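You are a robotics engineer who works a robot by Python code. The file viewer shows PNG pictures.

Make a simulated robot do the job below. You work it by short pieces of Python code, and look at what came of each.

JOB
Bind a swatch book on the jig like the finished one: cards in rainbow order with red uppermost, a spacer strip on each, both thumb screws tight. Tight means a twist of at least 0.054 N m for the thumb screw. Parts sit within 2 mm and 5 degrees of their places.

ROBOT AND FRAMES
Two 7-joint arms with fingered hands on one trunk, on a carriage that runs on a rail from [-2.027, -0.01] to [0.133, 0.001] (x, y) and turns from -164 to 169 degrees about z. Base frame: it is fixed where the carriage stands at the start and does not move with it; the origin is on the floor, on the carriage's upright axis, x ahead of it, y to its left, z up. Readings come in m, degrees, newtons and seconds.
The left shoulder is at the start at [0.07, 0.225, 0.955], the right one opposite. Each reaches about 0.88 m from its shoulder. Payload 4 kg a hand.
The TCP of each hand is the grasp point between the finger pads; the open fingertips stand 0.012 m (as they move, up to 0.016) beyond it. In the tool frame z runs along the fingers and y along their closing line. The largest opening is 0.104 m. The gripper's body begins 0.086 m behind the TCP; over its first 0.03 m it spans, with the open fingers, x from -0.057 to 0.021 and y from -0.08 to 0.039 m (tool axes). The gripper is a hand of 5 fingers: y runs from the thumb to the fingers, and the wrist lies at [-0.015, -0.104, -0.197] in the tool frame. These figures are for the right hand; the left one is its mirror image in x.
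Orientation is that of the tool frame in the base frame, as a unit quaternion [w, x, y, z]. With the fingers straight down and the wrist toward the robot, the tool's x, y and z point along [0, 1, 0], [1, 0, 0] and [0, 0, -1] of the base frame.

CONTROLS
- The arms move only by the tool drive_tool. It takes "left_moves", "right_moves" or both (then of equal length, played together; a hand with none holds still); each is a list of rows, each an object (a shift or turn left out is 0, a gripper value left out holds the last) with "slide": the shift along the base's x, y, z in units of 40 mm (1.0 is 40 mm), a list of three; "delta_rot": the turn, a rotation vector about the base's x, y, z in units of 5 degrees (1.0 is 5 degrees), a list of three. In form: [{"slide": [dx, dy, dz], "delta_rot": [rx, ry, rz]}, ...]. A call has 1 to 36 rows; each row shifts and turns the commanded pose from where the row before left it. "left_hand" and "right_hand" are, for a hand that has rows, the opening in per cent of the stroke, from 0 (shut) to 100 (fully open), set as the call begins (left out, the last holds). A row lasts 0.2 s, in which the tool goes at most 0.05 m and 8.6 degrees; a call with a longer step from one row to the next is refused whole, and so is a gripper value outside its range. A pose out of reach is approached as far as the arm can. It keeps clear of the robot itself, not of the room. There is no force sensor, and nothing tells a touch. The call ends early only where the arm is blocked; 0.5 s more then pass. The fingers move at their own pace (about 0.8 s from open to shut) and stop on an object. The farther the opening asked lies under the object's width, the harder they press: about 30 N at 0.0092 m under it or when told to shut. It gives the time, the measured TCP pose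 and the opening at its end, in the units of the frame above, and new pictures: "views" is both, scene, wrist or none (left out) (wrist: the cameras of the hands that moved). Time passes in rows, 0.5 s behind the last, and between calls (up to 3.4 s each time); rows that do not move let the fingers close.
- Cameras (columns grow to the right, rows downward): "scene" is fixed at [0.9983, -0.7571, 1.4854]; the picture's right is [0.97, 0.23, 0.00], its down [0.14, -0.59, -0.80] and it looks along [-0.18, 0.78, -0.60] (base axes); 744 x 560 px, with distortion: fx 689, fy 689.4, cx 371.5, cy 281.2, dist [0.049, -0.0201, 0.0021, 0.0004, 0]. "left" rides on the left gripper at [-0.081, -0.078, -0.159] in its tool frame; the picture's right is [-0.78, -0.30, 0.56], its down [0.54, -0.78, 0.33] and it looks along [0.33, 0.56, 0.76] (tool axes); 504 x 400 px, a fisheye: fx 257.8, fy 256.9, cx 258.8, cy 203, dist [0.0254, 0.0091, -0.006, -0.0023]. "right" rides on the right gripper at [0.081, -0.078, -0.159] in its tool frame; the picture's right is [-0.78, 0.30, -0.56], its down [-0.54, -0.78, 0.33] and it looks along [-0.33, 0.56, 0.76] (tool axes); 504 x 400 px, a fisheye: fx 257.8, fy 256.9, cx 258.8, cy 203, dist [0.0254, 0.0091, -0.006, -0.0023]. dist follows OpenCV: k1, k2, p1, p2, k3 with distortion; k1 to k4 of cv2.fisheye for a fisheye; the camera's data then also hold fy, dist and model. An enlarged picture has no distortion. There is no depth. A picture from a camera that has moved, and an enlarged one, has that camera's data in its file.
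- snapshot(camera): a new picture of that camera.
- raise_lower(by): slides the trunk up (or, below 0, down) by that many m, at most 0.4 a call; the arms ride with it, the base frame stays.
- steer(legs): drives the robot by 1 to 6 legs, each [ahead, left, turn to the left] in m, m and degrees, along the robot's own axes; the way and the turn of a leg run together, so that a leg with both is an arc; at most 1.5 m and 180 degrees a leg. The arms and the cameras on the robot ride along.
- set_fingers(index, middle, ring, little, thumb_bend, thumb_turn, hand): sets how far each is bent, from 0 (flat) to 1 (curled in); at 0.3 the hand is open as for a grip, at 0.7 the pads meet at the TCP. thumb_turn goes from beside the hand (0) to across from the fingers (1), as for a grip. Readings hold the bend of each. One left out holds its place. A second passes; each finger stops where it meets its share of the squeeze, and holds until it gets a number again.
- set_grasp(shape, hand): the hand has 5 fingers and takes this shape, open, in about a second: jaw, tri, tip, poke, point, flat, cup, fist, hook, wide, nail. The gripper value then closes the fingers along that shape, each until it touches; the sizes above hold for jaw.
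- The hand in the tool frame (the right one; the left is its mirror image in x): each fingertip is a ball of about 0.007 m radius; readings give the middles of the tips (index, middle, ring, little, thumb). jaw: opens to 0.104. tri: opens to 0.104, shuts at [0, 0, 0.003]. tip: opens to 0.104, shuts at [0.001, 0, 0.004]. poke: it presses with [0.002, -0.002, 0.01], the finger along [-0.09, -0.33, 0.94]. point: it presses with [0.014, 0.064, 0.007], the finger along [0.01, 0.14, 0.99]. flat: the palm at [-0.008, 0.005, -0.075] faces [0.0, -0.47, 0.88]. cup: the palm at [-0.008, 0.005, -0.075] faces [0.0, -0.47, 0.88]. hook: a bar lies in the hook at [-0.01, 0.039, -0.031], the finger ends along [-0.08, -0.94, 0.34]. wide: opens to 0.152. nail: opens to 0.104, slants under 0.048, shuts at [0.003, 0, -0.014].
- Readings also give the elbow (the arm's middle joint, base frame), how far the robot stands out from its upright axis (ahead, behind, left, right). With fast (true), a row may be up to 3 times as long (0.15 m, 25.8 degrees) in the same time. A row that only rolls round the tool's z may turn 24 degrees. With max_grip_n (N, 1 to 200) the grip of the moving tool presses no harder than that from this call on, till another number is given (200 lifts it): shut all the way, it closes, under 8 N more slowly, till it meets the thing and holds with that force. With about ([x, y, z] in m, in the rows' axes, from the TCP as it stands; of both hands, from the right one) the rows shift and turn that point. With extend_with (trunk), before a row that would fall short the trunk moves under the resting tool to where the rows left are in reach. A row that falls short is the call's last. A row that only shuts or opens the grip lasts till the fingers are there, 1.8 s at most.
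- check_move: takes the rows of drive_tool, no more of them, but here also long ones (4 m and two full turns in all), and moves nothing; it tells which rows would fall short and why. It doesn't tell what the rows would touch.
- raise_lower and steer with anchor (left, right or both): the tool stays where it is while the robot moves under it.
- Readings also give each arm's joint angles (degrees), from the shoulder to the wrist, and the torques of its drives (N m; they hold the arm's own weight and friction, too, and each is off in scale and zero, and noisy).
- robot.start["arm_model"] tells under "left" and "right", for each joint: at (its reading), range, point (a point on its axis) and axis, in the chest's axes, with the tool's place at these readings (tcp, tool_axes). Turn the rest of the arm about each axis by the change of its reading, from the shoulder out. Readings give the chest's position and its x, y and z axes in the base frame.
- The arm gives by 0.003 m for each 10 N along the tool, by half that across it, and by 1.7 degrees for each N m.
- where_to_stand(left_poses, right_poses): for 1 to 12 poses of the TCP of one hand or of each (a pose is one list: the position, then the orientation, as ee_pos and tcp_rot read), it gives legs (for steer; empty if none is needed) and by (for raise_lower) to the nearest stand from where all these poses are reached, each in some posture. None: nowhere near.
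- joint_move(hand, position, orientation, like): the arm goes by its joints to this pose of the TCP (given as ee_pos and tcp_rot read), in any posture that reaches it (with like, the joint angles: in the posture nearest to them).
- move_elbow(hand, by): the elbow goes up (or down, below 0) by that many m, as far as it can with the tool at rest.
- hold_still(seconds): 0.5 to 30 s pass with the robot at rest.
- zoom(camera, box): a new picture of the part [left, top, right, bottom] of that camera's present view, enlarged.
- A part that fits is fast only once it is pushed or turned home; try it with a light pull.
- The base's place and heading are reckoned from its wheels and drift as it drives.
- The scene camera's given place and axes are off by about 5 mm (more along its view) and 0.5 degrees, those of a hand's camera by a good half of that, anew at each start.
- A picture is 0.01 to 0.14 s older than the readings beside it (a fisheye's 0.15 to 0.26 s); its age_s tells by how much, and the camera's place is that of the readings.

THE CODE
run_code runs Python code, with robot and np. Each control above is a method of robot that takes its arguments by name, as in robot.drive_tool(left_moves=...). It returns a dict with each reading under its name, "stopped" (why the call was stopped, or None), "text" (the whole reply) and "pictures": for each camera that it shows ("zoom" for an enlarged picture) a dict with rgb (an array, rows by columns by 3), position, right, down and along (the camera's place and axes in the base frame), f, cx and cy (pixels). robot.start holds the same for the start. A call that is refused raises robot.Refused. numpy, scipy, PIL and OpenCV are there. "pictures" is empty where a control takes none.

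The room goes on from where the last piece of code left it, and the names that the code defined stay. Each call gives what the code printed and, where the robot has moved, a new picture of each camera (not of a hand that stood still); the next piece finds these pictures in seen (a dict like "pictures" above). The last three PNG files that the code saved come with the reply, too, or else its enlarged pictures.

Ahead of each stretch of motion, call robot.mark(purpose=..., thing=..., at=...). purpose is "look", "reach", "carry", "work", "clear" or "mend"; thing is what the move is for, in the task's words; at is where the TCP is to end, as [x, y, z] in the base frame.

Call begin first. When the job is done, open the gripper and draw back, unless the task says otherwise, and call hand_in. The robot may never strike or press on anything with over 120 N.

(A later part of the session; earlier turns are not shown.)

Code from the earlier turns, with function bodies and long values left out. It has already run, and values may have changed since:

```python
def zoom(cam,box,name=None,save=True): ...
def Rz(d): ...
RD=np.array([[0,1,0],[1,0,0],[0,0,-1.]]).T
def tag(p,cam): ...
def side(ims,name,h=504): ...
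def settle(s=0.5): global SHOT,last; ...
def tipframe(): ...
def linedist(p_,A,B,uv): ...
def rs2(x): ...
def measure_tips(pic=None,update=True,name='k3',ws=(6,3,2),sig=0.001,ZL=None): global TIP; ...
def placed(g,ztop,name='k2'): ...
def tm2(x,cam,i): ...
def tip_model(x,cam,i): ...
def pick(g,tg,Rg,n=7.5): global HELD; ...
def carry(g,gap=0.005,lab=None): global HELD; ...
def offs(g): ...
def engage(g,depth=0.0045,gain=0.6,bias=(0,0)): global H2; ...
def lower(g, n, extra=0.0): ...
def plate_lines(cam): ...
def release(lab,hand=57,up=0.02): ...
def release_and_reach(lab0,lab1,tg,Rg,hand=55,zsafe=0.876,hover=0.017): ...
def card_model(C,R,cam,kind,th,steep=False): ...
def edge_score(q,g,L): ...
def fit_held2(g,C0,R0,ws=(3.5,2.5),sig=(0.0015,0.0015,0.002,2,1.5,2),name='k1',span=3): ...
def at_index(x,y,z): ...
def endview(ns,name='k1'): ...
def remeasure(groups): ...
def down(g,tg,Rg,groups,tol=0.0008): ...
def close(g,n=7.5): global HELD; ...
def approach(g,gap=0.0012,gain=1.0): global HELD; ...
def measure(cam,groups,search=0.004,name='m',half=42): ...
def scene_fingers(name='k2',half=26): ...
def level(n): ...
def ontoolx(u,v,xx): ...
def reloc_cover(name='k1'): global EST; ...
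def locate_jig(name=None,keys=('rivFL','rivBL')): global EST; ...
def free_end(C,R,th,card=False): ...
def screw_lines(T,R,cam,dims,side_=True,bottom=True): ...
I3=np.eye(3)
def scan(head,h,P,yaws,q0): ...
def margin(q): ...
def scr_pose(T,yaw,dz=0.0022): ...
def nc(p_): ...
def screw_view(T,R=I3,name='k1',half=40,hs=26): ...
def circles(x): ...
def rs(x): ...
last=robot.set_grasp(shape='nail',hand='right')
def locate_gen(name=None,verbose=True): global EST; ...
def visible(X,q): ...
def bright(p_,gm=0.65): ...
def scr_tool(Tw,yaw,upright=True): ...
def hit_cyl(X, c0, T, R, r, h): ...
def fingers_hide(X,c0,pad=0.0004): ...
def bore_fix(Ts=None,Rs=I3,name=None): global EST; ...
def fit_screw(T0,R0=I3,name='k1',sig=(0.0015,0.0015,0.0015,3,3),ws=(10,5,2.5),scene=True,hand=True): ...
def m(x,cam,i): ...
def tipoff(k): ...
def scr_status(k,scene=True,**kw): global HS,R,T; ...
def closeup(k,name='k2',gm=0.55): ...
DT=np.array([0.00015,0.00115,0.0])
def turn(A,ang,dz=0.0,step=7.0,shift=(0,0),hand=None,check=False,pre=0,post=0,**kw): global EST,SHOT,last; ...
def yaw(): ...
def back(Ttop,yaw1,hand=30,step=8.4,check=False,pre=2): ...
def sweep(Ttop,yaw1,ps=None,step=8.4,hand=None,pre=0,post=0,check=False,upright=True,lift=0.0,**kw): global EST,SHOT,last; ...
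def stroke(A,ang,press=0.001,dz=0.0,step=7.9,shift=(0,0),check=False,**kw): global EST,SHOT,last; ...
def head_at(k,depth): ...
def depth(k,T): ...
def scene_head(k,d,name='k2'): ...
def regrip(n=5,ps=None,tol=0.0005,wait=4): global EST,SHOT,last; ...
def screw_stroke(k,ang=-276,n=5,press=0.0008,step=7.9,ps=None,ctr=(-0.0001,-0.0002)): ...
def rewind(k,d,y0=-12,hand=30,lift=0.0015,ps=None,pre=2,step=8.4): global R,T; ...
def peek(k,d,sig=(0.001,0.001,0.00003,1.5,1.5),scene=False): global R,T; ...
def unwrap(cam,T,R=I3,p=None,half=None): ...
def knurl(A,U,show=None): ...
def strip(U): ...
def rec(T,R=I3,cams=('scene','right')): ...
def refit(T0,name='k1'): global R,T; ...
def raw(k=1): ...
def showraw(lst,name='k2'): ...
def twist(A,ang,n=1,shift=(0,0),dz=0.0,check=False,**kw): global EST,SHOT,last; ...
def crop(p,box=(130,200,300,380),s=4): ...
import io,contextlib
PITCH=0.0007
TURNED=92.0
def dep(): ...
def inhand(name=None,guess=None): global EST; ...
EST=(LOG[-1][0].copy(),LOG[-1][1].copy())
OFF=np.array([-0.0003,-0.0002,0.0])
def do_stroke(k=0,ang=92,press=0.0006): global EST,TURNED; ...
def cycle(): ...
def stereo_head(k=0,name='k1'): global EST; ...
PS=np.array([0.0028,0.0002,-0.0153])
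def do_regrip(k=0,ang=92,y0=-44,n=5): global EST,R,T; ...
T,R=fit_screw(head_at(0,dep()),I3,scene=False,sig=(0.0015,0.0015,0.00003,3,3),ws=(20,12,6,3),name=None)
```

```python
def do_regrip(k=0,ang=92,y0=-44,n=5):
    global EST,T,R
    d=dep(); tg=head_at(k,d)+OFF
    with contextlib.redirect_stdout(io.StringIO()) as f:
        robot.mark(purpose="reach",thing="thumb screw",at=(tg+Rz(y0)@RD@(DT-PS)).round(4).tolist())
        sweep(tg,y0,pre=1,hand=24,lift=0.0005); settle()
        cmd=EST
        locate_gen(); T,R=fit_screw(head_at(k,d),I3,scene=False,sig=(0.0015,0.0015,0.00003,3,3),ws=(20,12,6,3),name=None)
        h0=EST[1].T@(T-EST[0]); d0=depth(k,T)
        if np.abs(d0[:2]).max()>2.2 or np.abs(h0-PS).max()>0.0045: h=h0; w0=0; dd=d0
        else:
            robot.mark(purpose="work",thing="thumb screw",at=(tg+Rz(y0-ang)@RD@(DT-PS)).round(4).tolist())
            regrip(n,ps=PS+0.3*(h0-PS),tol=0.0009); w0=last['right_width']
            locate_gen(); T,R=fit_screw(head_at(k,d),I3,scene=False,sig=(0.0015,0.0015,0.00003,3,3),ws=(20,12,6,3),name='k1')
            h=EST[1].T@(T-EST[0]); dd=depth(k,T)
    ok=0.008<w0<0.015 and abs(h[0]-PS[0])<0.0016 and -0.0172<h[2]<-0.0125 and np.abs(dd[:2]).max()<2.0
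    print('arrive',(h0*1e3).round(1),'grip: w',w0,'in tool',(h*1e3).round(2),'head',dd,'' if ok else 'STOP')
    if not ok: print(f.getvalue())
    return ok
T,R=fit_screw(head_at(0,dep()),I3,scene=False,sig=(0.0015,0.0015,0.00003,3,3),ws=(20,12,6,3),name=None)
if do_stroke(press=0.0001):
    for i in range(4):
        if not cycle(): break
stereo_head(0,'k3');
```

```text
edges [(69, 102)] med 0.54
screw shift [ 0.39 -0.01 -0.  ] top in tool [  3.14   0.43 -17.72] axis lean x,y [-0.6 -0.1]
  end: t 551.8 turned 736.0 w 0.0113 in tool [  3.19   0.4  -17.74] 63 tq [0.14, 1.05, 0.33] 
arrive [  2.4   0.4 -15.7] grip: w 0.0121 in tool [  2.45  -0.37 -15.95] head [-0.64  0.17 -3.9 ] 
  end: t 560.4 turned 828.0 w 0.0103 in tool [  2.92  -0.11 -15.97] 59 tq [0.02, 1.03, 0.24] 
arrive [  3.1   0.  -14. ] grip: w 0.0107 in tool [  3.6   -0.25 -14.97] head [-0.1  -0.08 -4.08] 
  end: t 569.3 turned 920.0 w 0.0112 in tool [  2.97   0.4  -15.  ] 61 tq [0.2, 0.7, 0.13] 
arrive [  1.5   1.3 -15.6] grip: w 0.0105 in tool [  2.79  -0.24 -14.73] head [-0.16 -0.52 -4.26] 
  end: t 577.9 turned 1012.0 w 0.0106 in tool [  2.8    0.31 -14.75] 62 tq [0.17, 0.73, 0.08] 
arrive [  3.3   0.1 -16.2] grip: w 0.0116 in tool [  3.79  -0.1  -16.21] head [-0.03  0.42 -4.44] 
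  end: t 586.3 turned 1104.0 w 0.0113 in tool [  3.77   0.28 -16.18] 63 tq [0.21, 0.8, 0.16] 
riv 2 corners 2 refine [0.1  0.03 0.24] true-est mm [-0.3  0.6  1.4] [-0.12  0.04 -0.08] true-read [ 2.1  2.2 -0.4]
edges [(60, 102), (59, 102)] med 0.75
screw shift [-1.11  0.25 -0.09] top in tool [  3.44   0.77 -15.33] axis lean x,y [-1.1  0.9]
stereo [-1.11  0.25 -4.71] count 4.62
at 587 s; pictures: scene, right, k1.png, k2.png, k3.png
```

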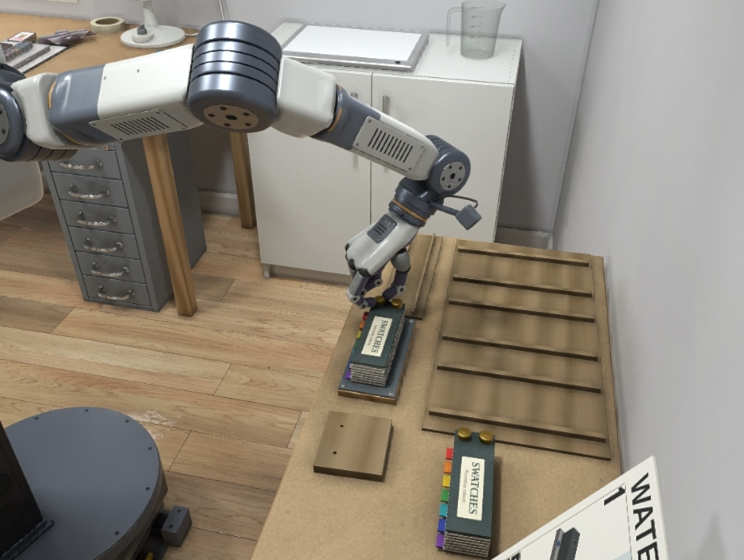

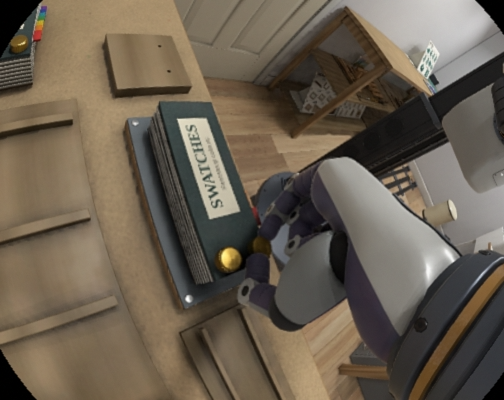

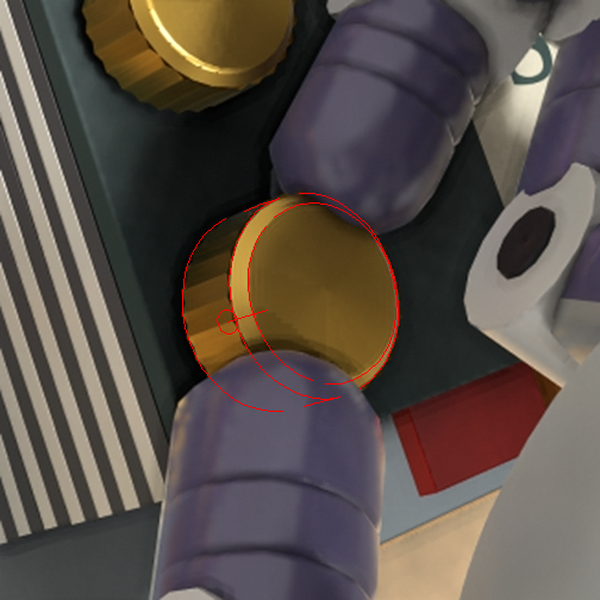

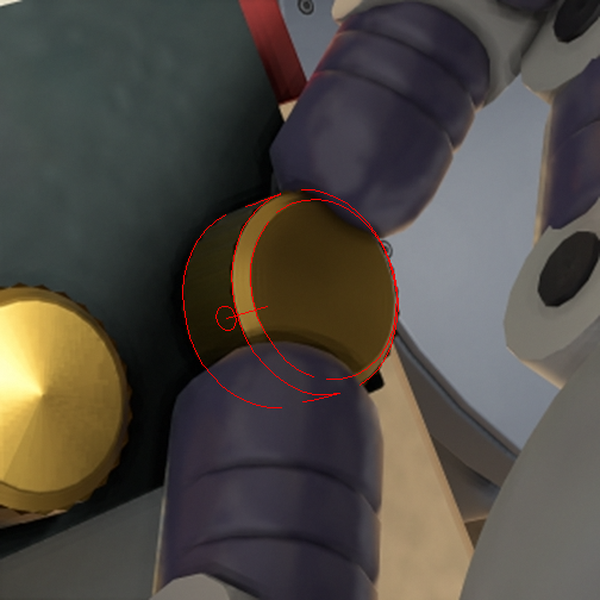

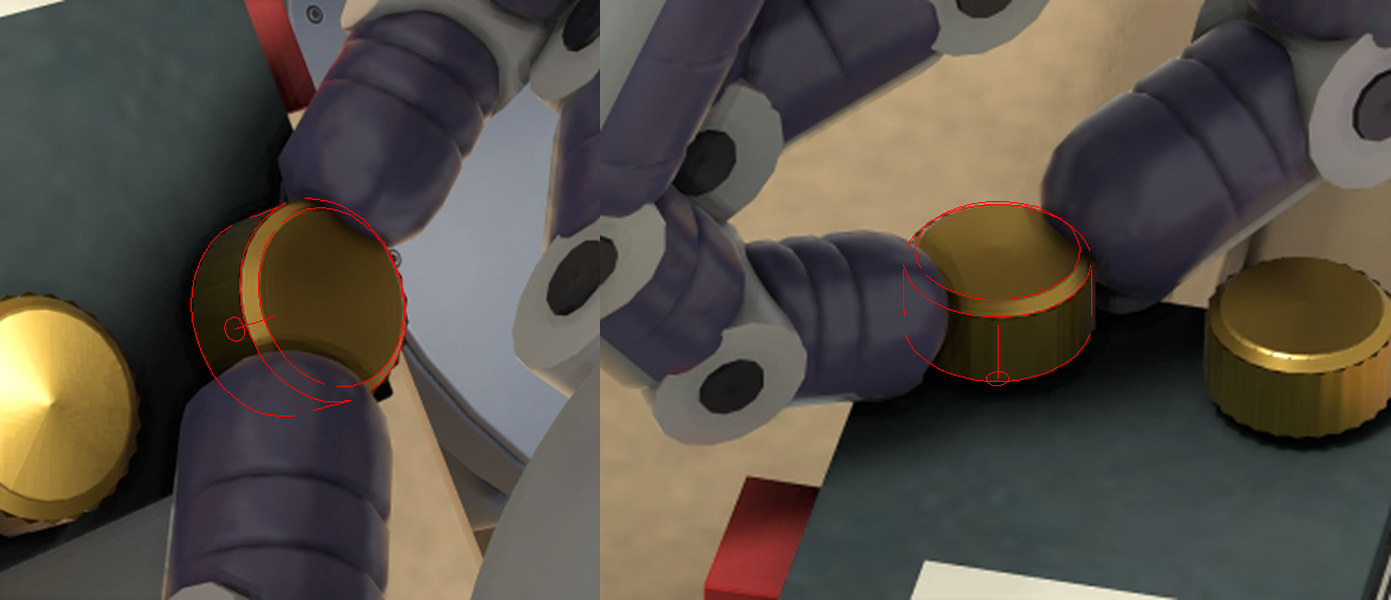

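```python
CTR=np.array([0.0004,-0.0002]); PS=np.array([0.0029,0.0002,-0.0151])
for i in range(2):
    if not cycle(): break
stereo_head(0,'k3');
```

```text
arrive [  3.4   0.2 -15.4] grip: w 0.0126 in tool [  3.24   0.45 -15.53] head [-0.15 -0.42 -4.62] 
  end: t 595.0 turned 1196.0 w 0.0112 in tool [  3.8   -0.17 -15.49] 58 tq [0.11, 1.0, 0.29] 
arrive [  2.4   1.1 -13.4] grip: w 0.0111 in tool [  4.    0.3 -15.3] head [ 0.36 -0.15 -4.8 ] 
  end: t 603.8 turned 1288.0 w 0.011 in tool [  3.63   0.24 -15.38] 61 tq [0.19, 0.64, 0.22] 
riv 2 corners 2 refine [0.11 0.02 0.23] true-est mm [0.3 0.1 0.9] [-0.4  -0.1  -0.17] true-read [1.2 0.1 0.1]
edges [(55, 102), (55, 102)] med 0.48
screw shift [ 0.03  0.25 -0.27] top in tool [  3.34   0.56 -14.75] axis lean x,y [0.5 1.1]
stereo [ 0.03  0.25 -5.24] count 4.97
at 604 s; pictures: scene, k1.png, k2.png, k3.png
```

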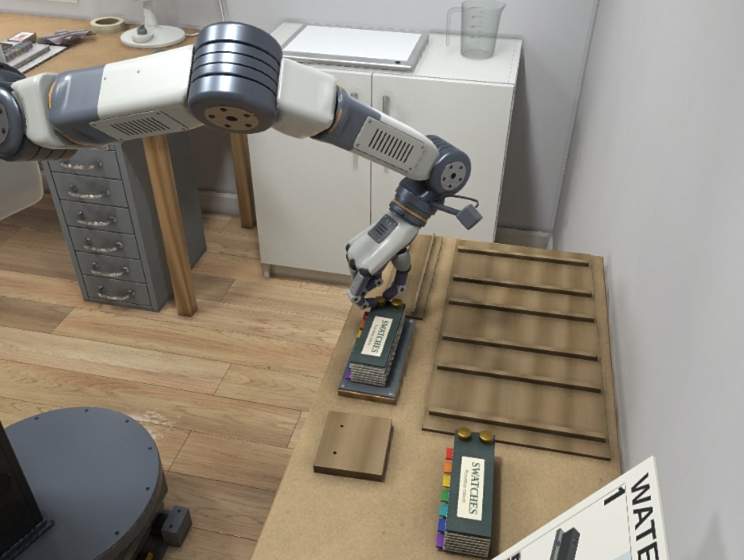

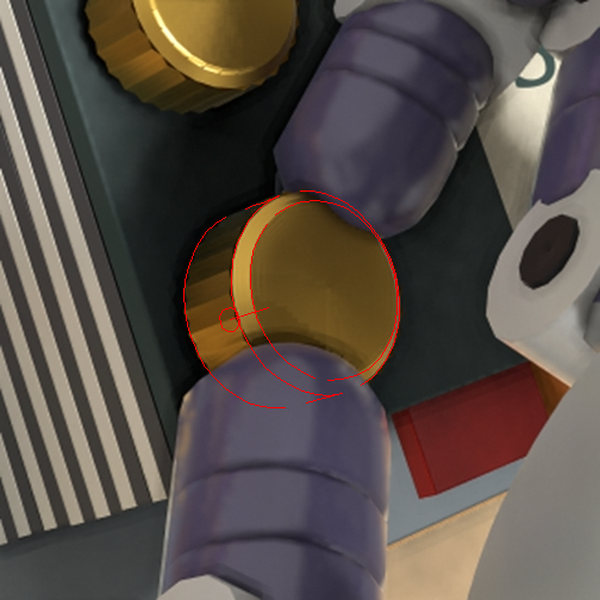

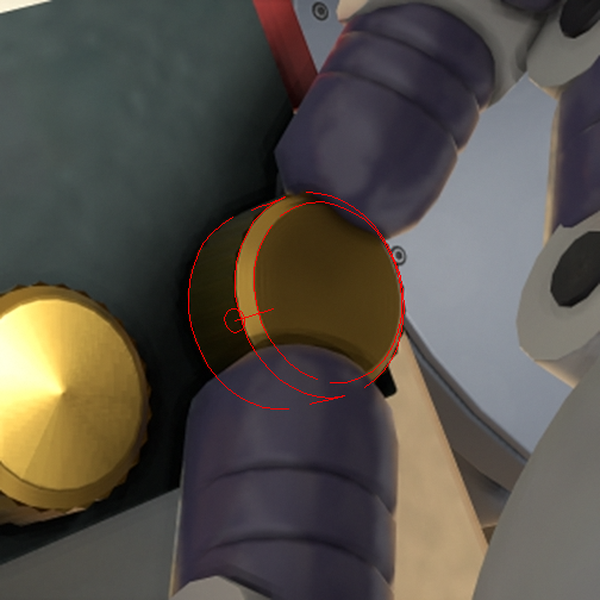

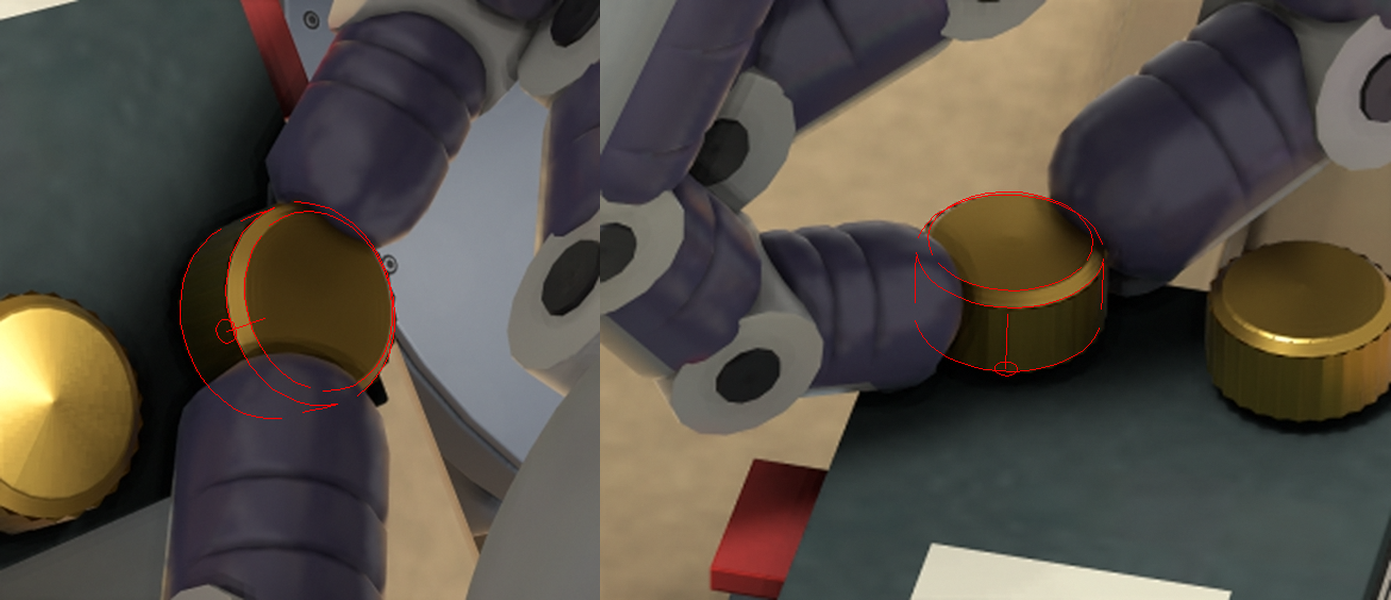

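```python
PS=np.array([0.0030,0.0002,-0.0150])
RW=[]
def shot():
    RW.append((yaw(),tag(zoom('right',[240,224,284,268]),'right')))
def showk(n=3,name='k3'):
    side([crop(a[1],(130,150,330,400),3) for a in RW[-n:]],name,h=750)
def piece(ang,press=0.0,step=8.0,k=0):
    global TURNED
    h=EST[1].T@(T-EST[0])
    with contextlib.redirect_stdout(io.StringIO()) as f:
        stroke(T,-ang,press=press,dz=-PITCH*ang/360,step=step); TURNED+=ang
        h2,ne=inhand(None,h)
    shot()
    print('  piece: t',last['clock'],'yaw',round(yaw(),1),'turned',TURNED,'w',last['right_width'],'in tool',(h2*1e3).round(2),ne,'tips',last['right_fingertips'][0],last['right_fingertips'][4],'tq',last['right_joint torques'][4:])
    return abs(h2[0]-h[0])<0.0009 and ne>40
if do_regrip():
    shot()
    piece(32,press=0.0005)
    showk(2)
```

```text
arrive [  2.6   1.  -13.5] grip: w 0.0105 in tool [  4.32  -0.12 -15.64] head [ 0.4   0.03 -4.98] 
  piece: t 611.6 yaw -76.0 turned 1320.0 w 0.0104 in tool [  4.34  -0.1  -15.7 ] 59 tips [0.003, 0.0122, -0.0135] [0.0036, -0.0144, -0.0148] tq [-0.17, 0.78, 0.26]
at 612 s; pictures: scene, right, k1.png, k3.png
```

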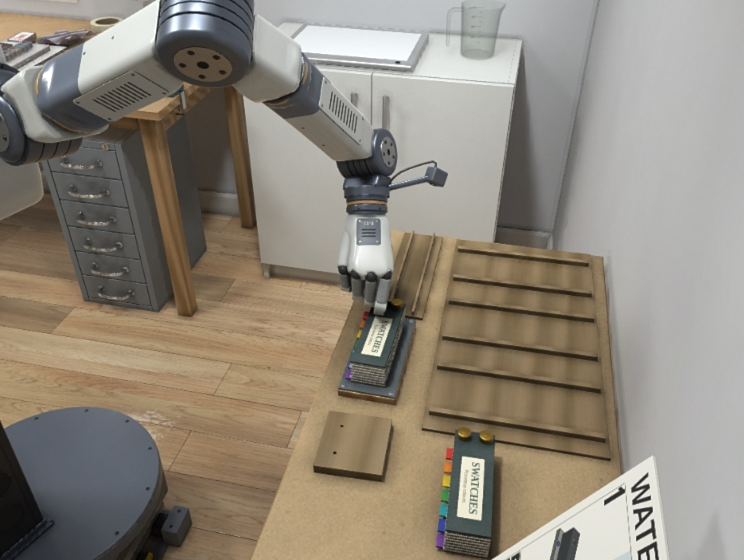

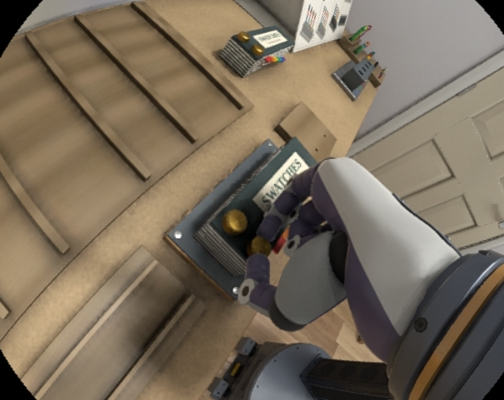

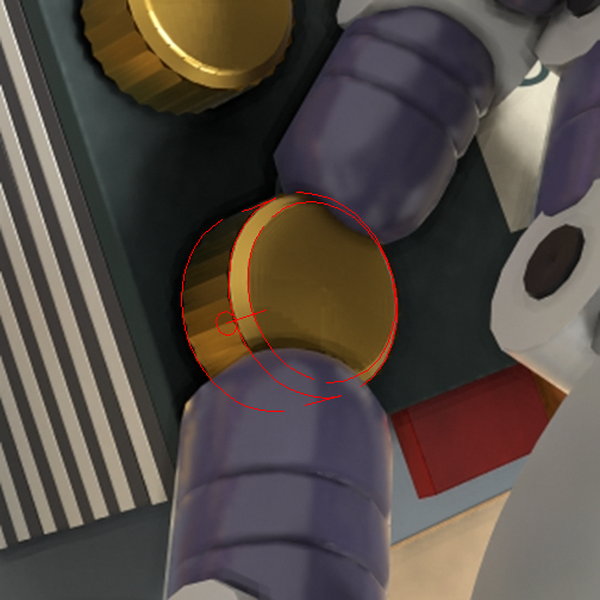

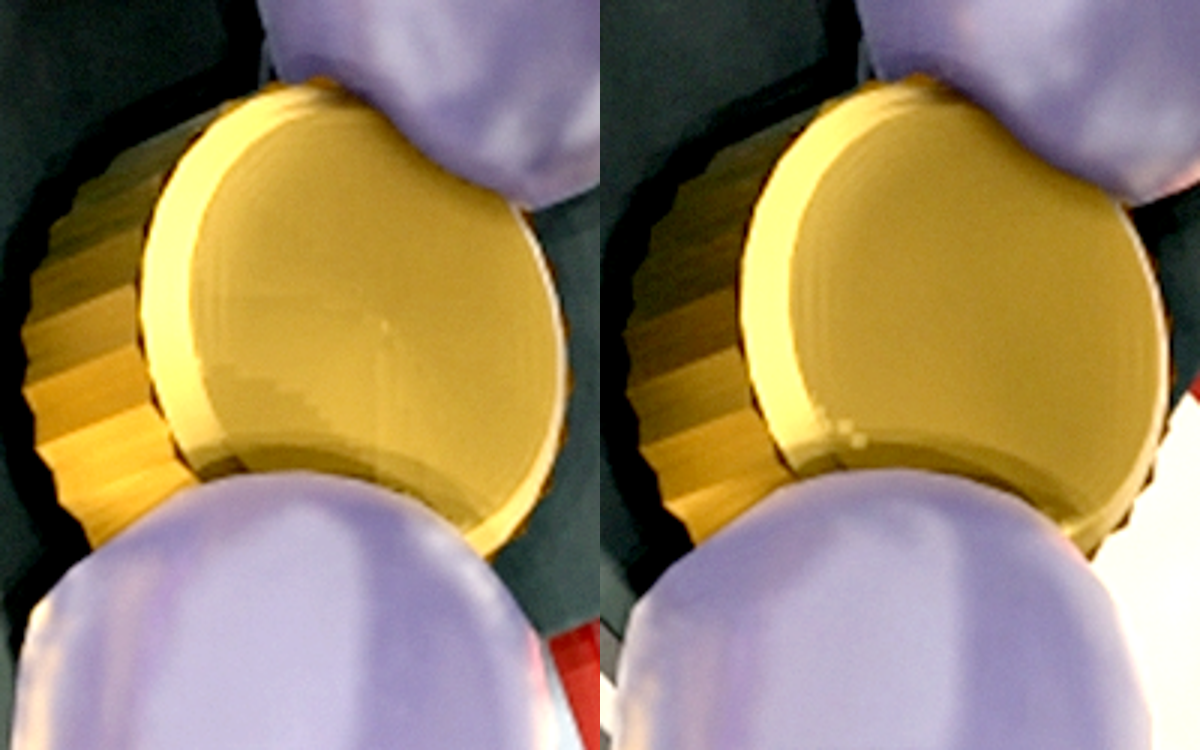

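```python
if piece(32): piece(28)
showk(3)
```

```text
piece: t 613.0 yaw -108.0 turned 1352.0 w 0.0104 in tool [  4.64  -0.38 -16.1 ] 58 tips [0.003, 0.0122, -0.0135] [0.0036, -0.0144, -0.0148] tq [0.12, 0.72, 0.13]
  piece: t 614.4 yaw -136.0 turned 1380.0 w 0.0104 in tool [  4.66  -0.5  -16.27] 61 tips [0.003, 0.0122, -0.0135] [0.0036, -0.0144, -0.0148] tq [0.11, 0.65, 0.2]
at 615 s; pictures: scene, right, k3.png
```

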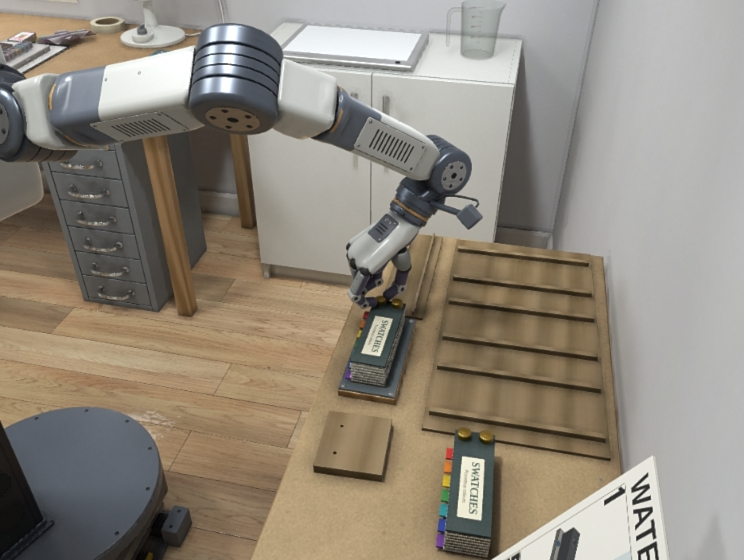

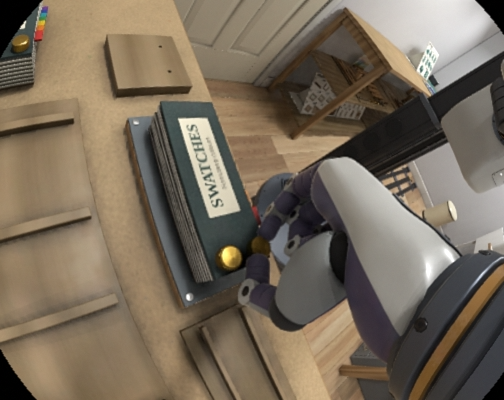

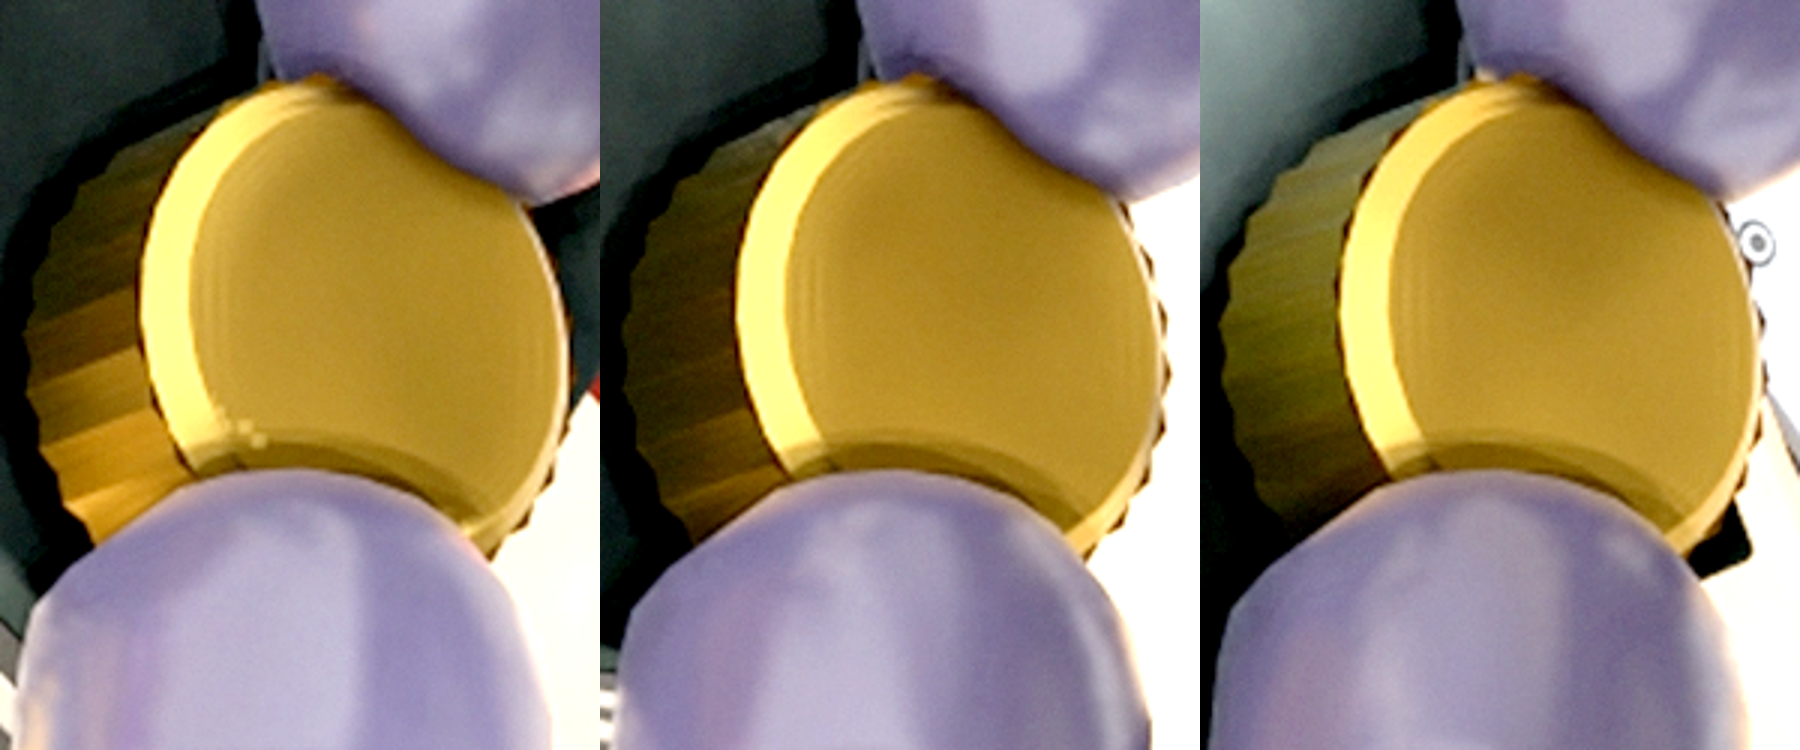

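```python
PS=np.array([0.0028,0.0002,-0.0148])
if do_regrip():
    shot()
    piece(32,press=0.0005)
    showk(2)
```

```text
arrive [  2.1  -0.4 -15.8] grip: w 0.0132 in tool [  1.47  -0.23 -15.25] head [-0.03 -0.22 -5.15] 
  piece: t 621.5 yaw -76.2 turned 1412.0 w 0.0107 in tool [  2.36  -0.02 -15.21] 55 tips [0.0034, 0.0116, -0.013] [0.0033, -0.0143, -0.0158] tq [-0.22, 0.93, 0.21]
at 622 s; pictures: scene, right, k1.png, k3.png
```

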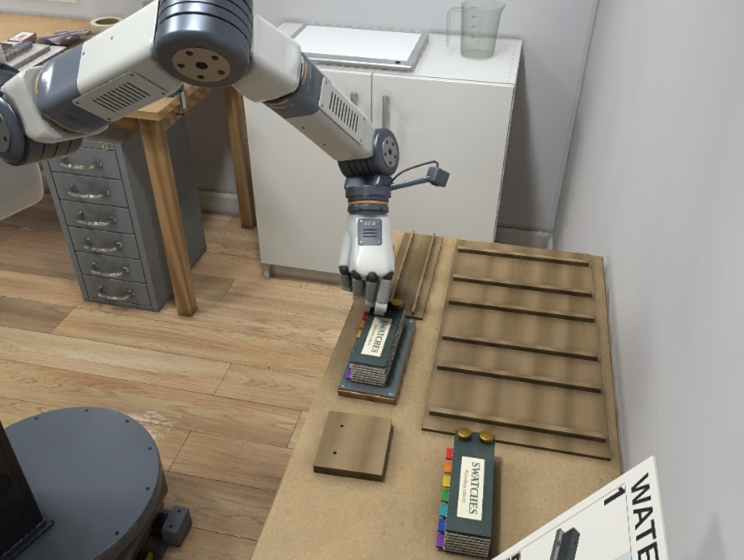

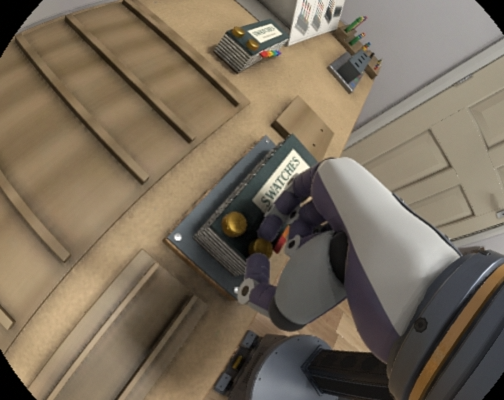

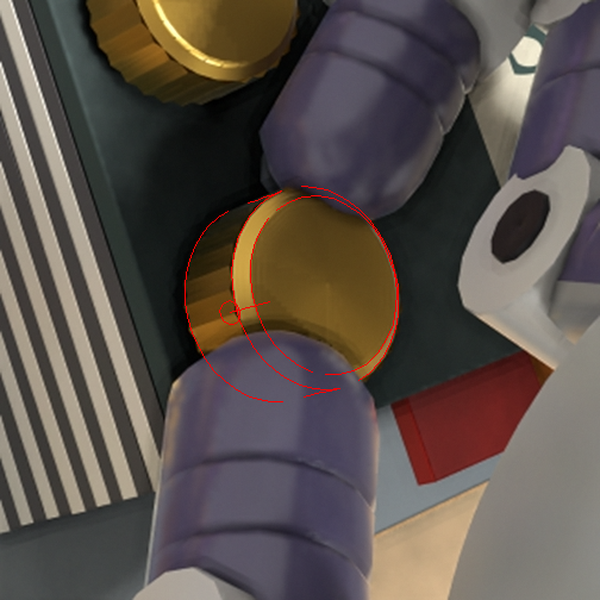

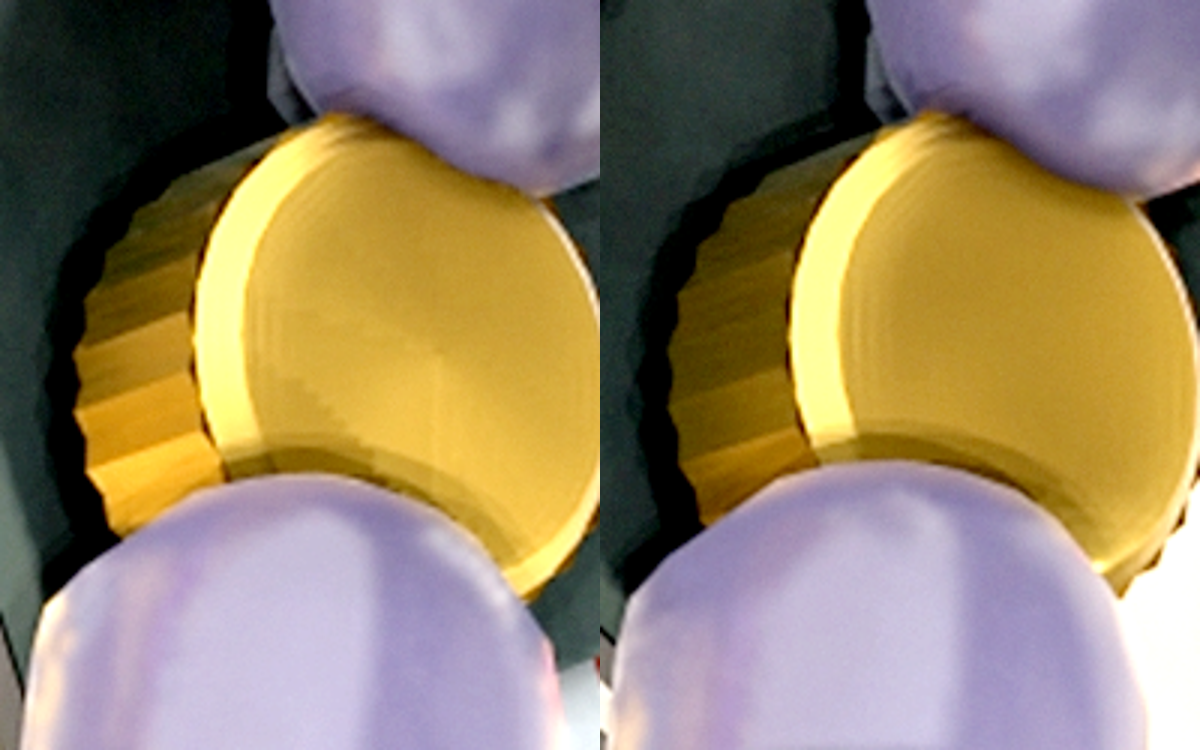

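```python
piece(32)
showk(3)
```

```text
piece: t 623.1 yaw -108.2 turned 1444.0 w 0.0108 in tool [  2.64  -0.26 -15.68] 57 tips [0.0034, 0.0116, -0.013] [0.0033, -0.0143, -0.0158] tq [-0.07, 0.96, 0.27]
at 623 s; pictures: scene, right, k3.png
```

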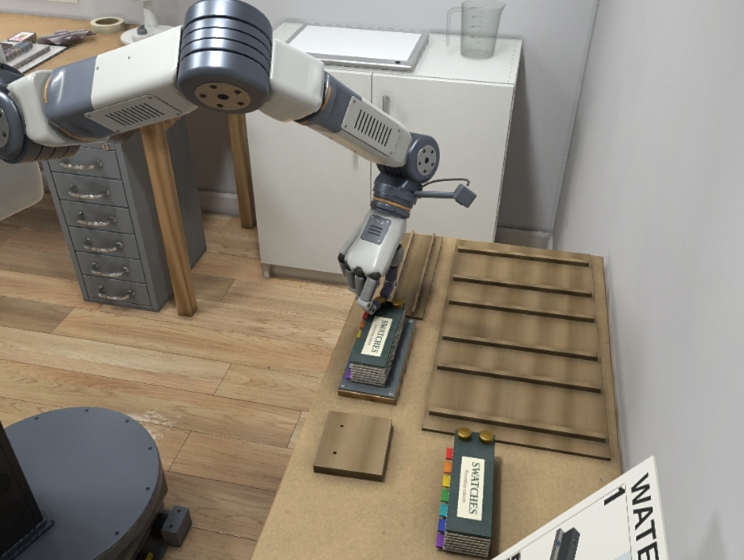

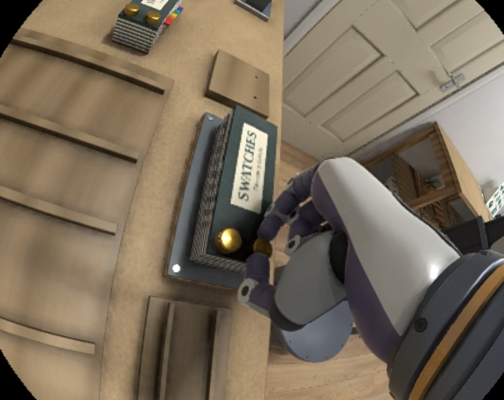

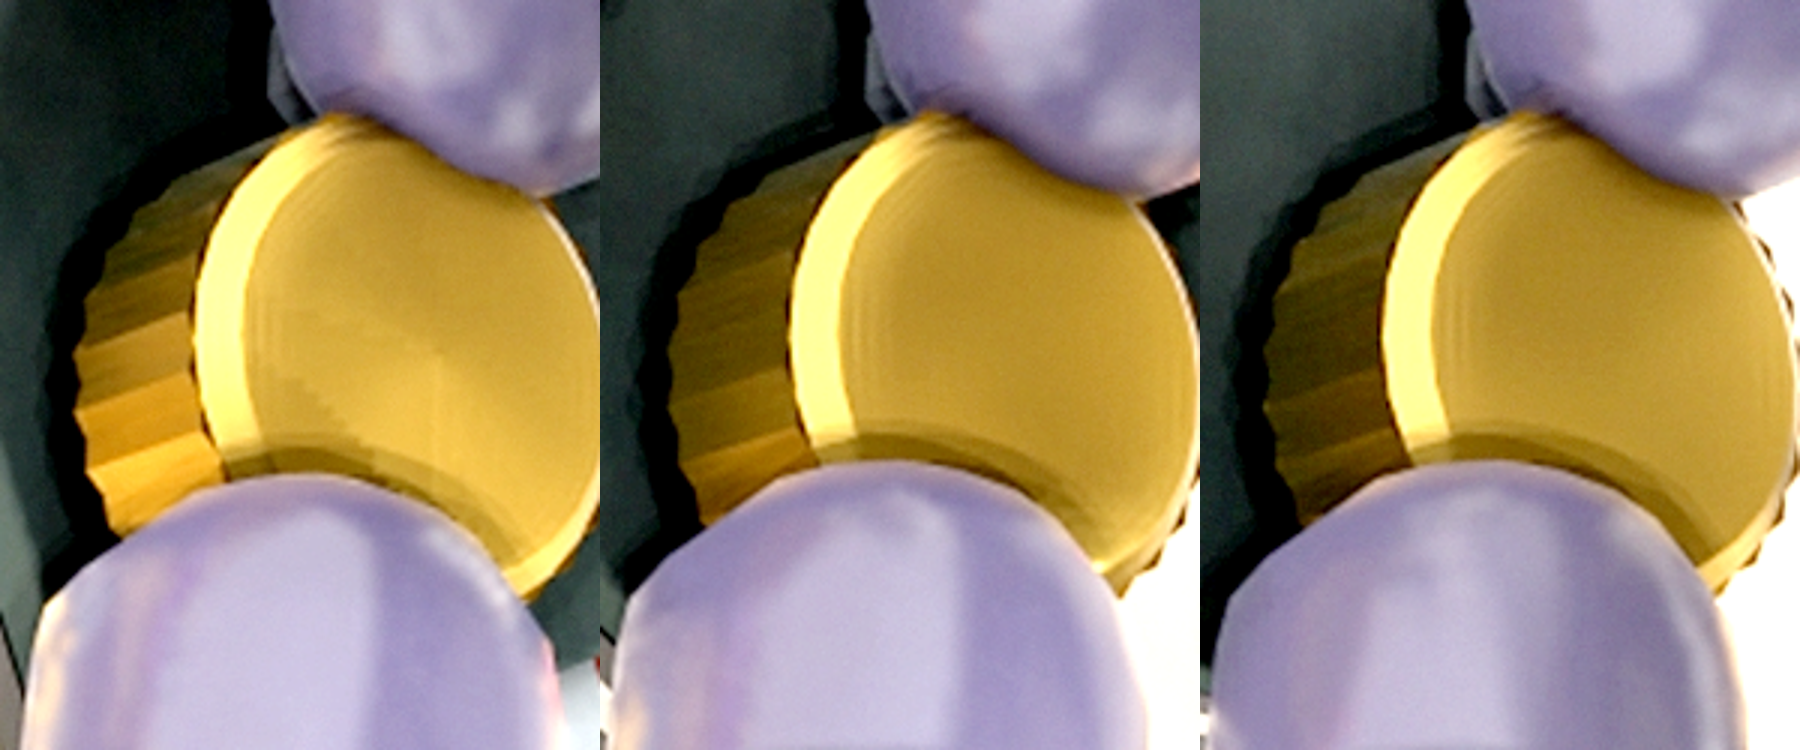

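```python
piece(28)
showk(3)
stereo_head(0,'k1'); stereo_head(1,None);
```

```text
piece: t 624.5 yaw -136.2 turned 1472.0 w 0.0109 in tool [  2.36  -0.09 -15.8 ] 56 tips [0.0034, 0.0116, -0.013] [0.0021, -0.0148, -0.0151] tq [0.12, 0.95, 0.35]
riv 2 corners 2 refine [ 0.11 -0.06  0.11] true-est mm [0.1 0.3 2.4] [-0.09  0.23  0.54] true-read [1.6 0.3 2.1]
edges [(52, 102), (54, 102)] med 0.58
screw shift [-0.93 -0.55  0.09] top in tool [  1.23   0.96 -13.45] axis lean x,y [-1.1 -0. ]
stereo [-0.93 -0.55 -5.24] count 5.33
riv 2 corners 2 refine [ 0.12 -0.07  0.12] true-est mm [0.  0.3 2.4] [-0.09  0.23  0.55] true-read [1.6 0.3 2.1]
edges [(91, 102), (94, 102)] med 0.58
screw shift [-0.19 -0.55  0.3 ] top in tool [ 19.87 -18.28 -13.6 ] axis lean x,y [-0.6  0.3]
stereo [-0.19 -0.55 -5.1 ] count 5.33
at 625 s; pictures: scene, right, k3.png, k1.png
```

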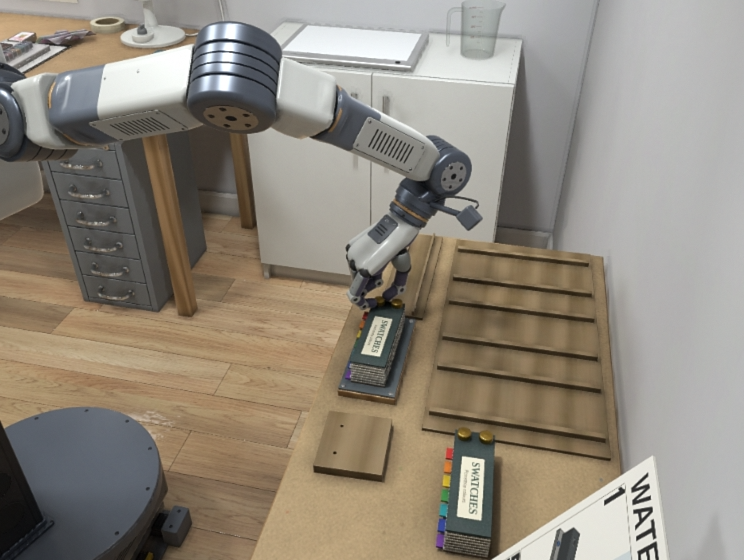

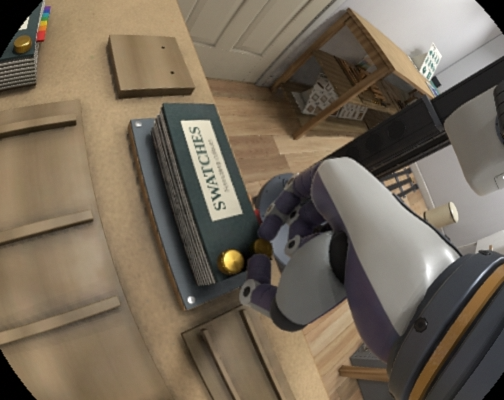

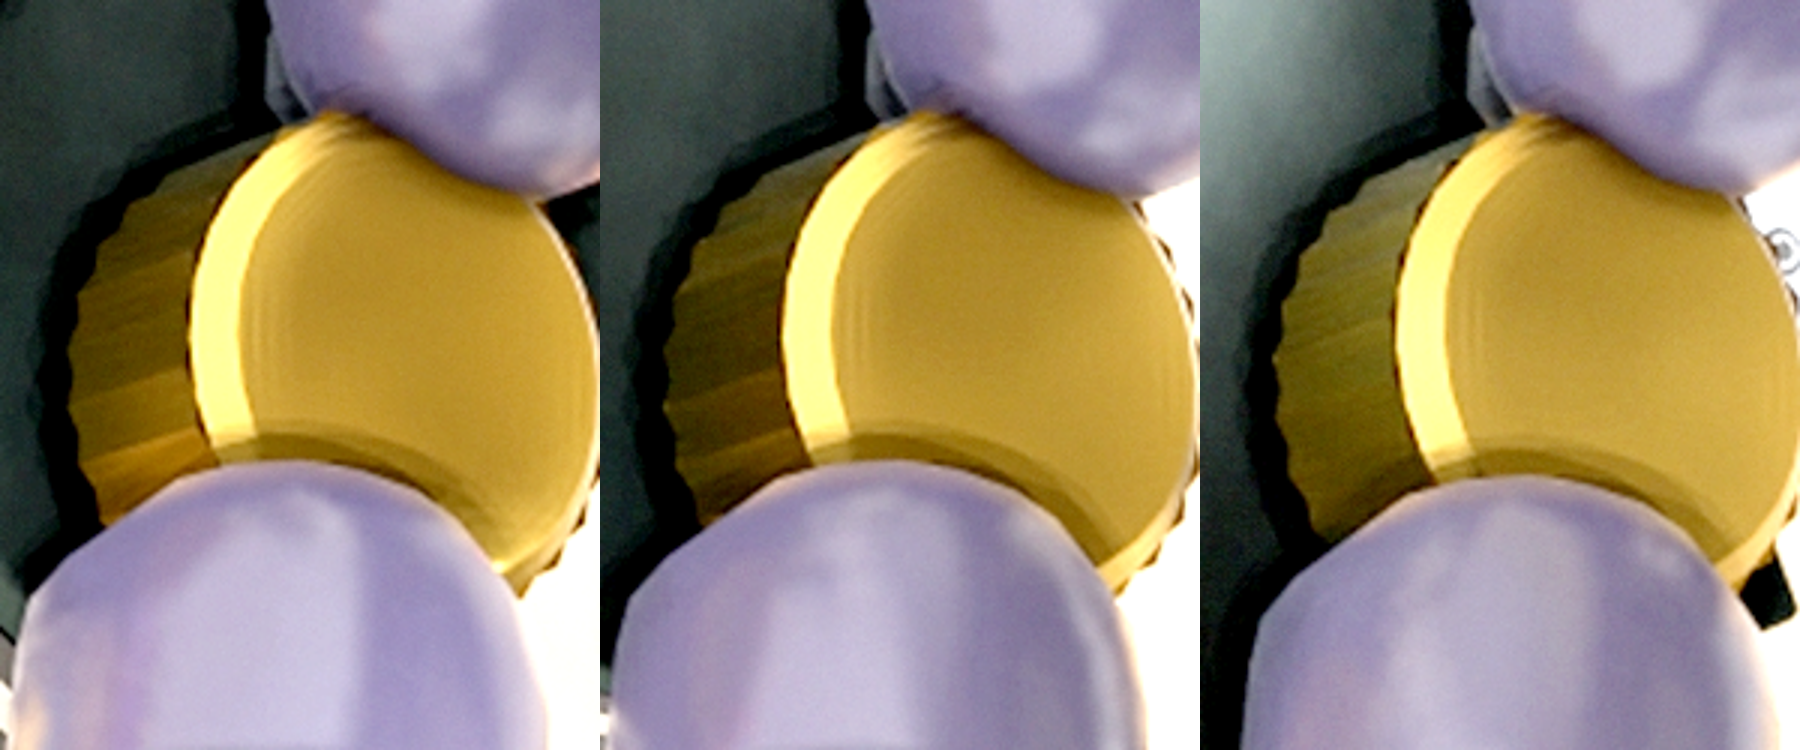

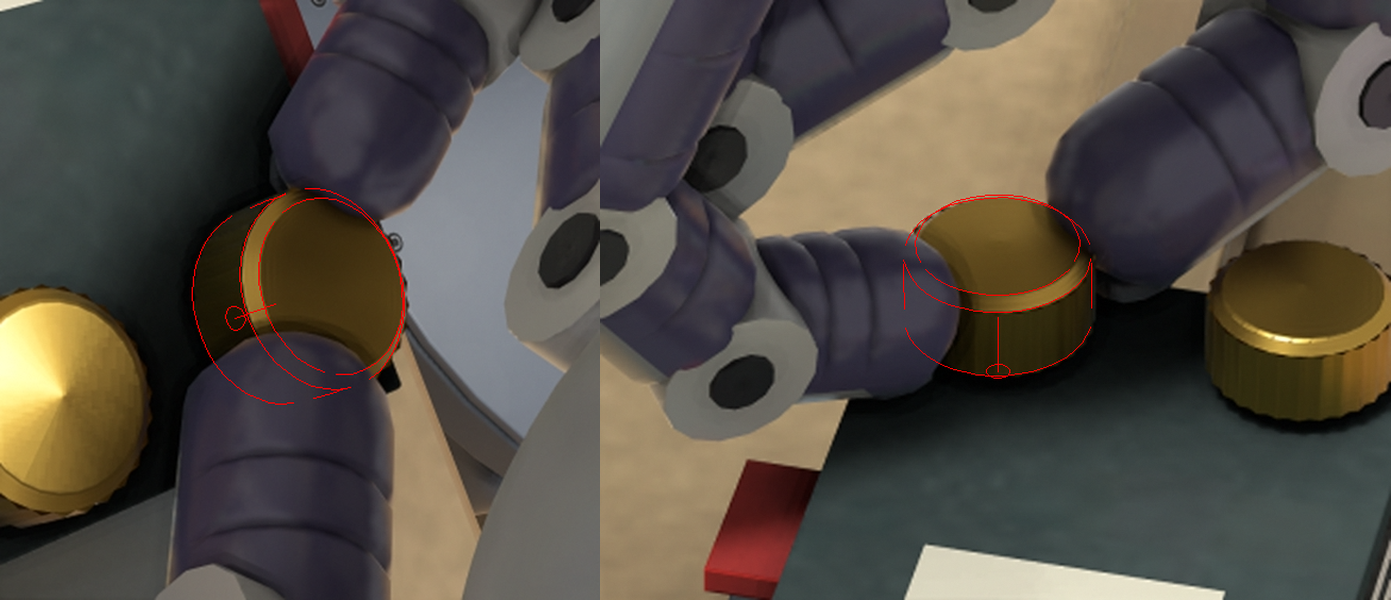

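```python
settle(1.0); shot(); showk(3)
print(last['right_fingertips'],last['right_joint torques'])
```

```text
[[0.0034, 0.0116, -0.013], [-0.0091, -0.0036, -0.0568], [-0.0244, -0.0053, -0.0645], [-0.0364, -0.0068, -0.0692], [0.0021, -0.0148, -0.0151]] [7.34, 21.2, 3.15, -2.27, 0.1, 0.97, 0.28]
at 626 s; pictures: scene, k3.png
```

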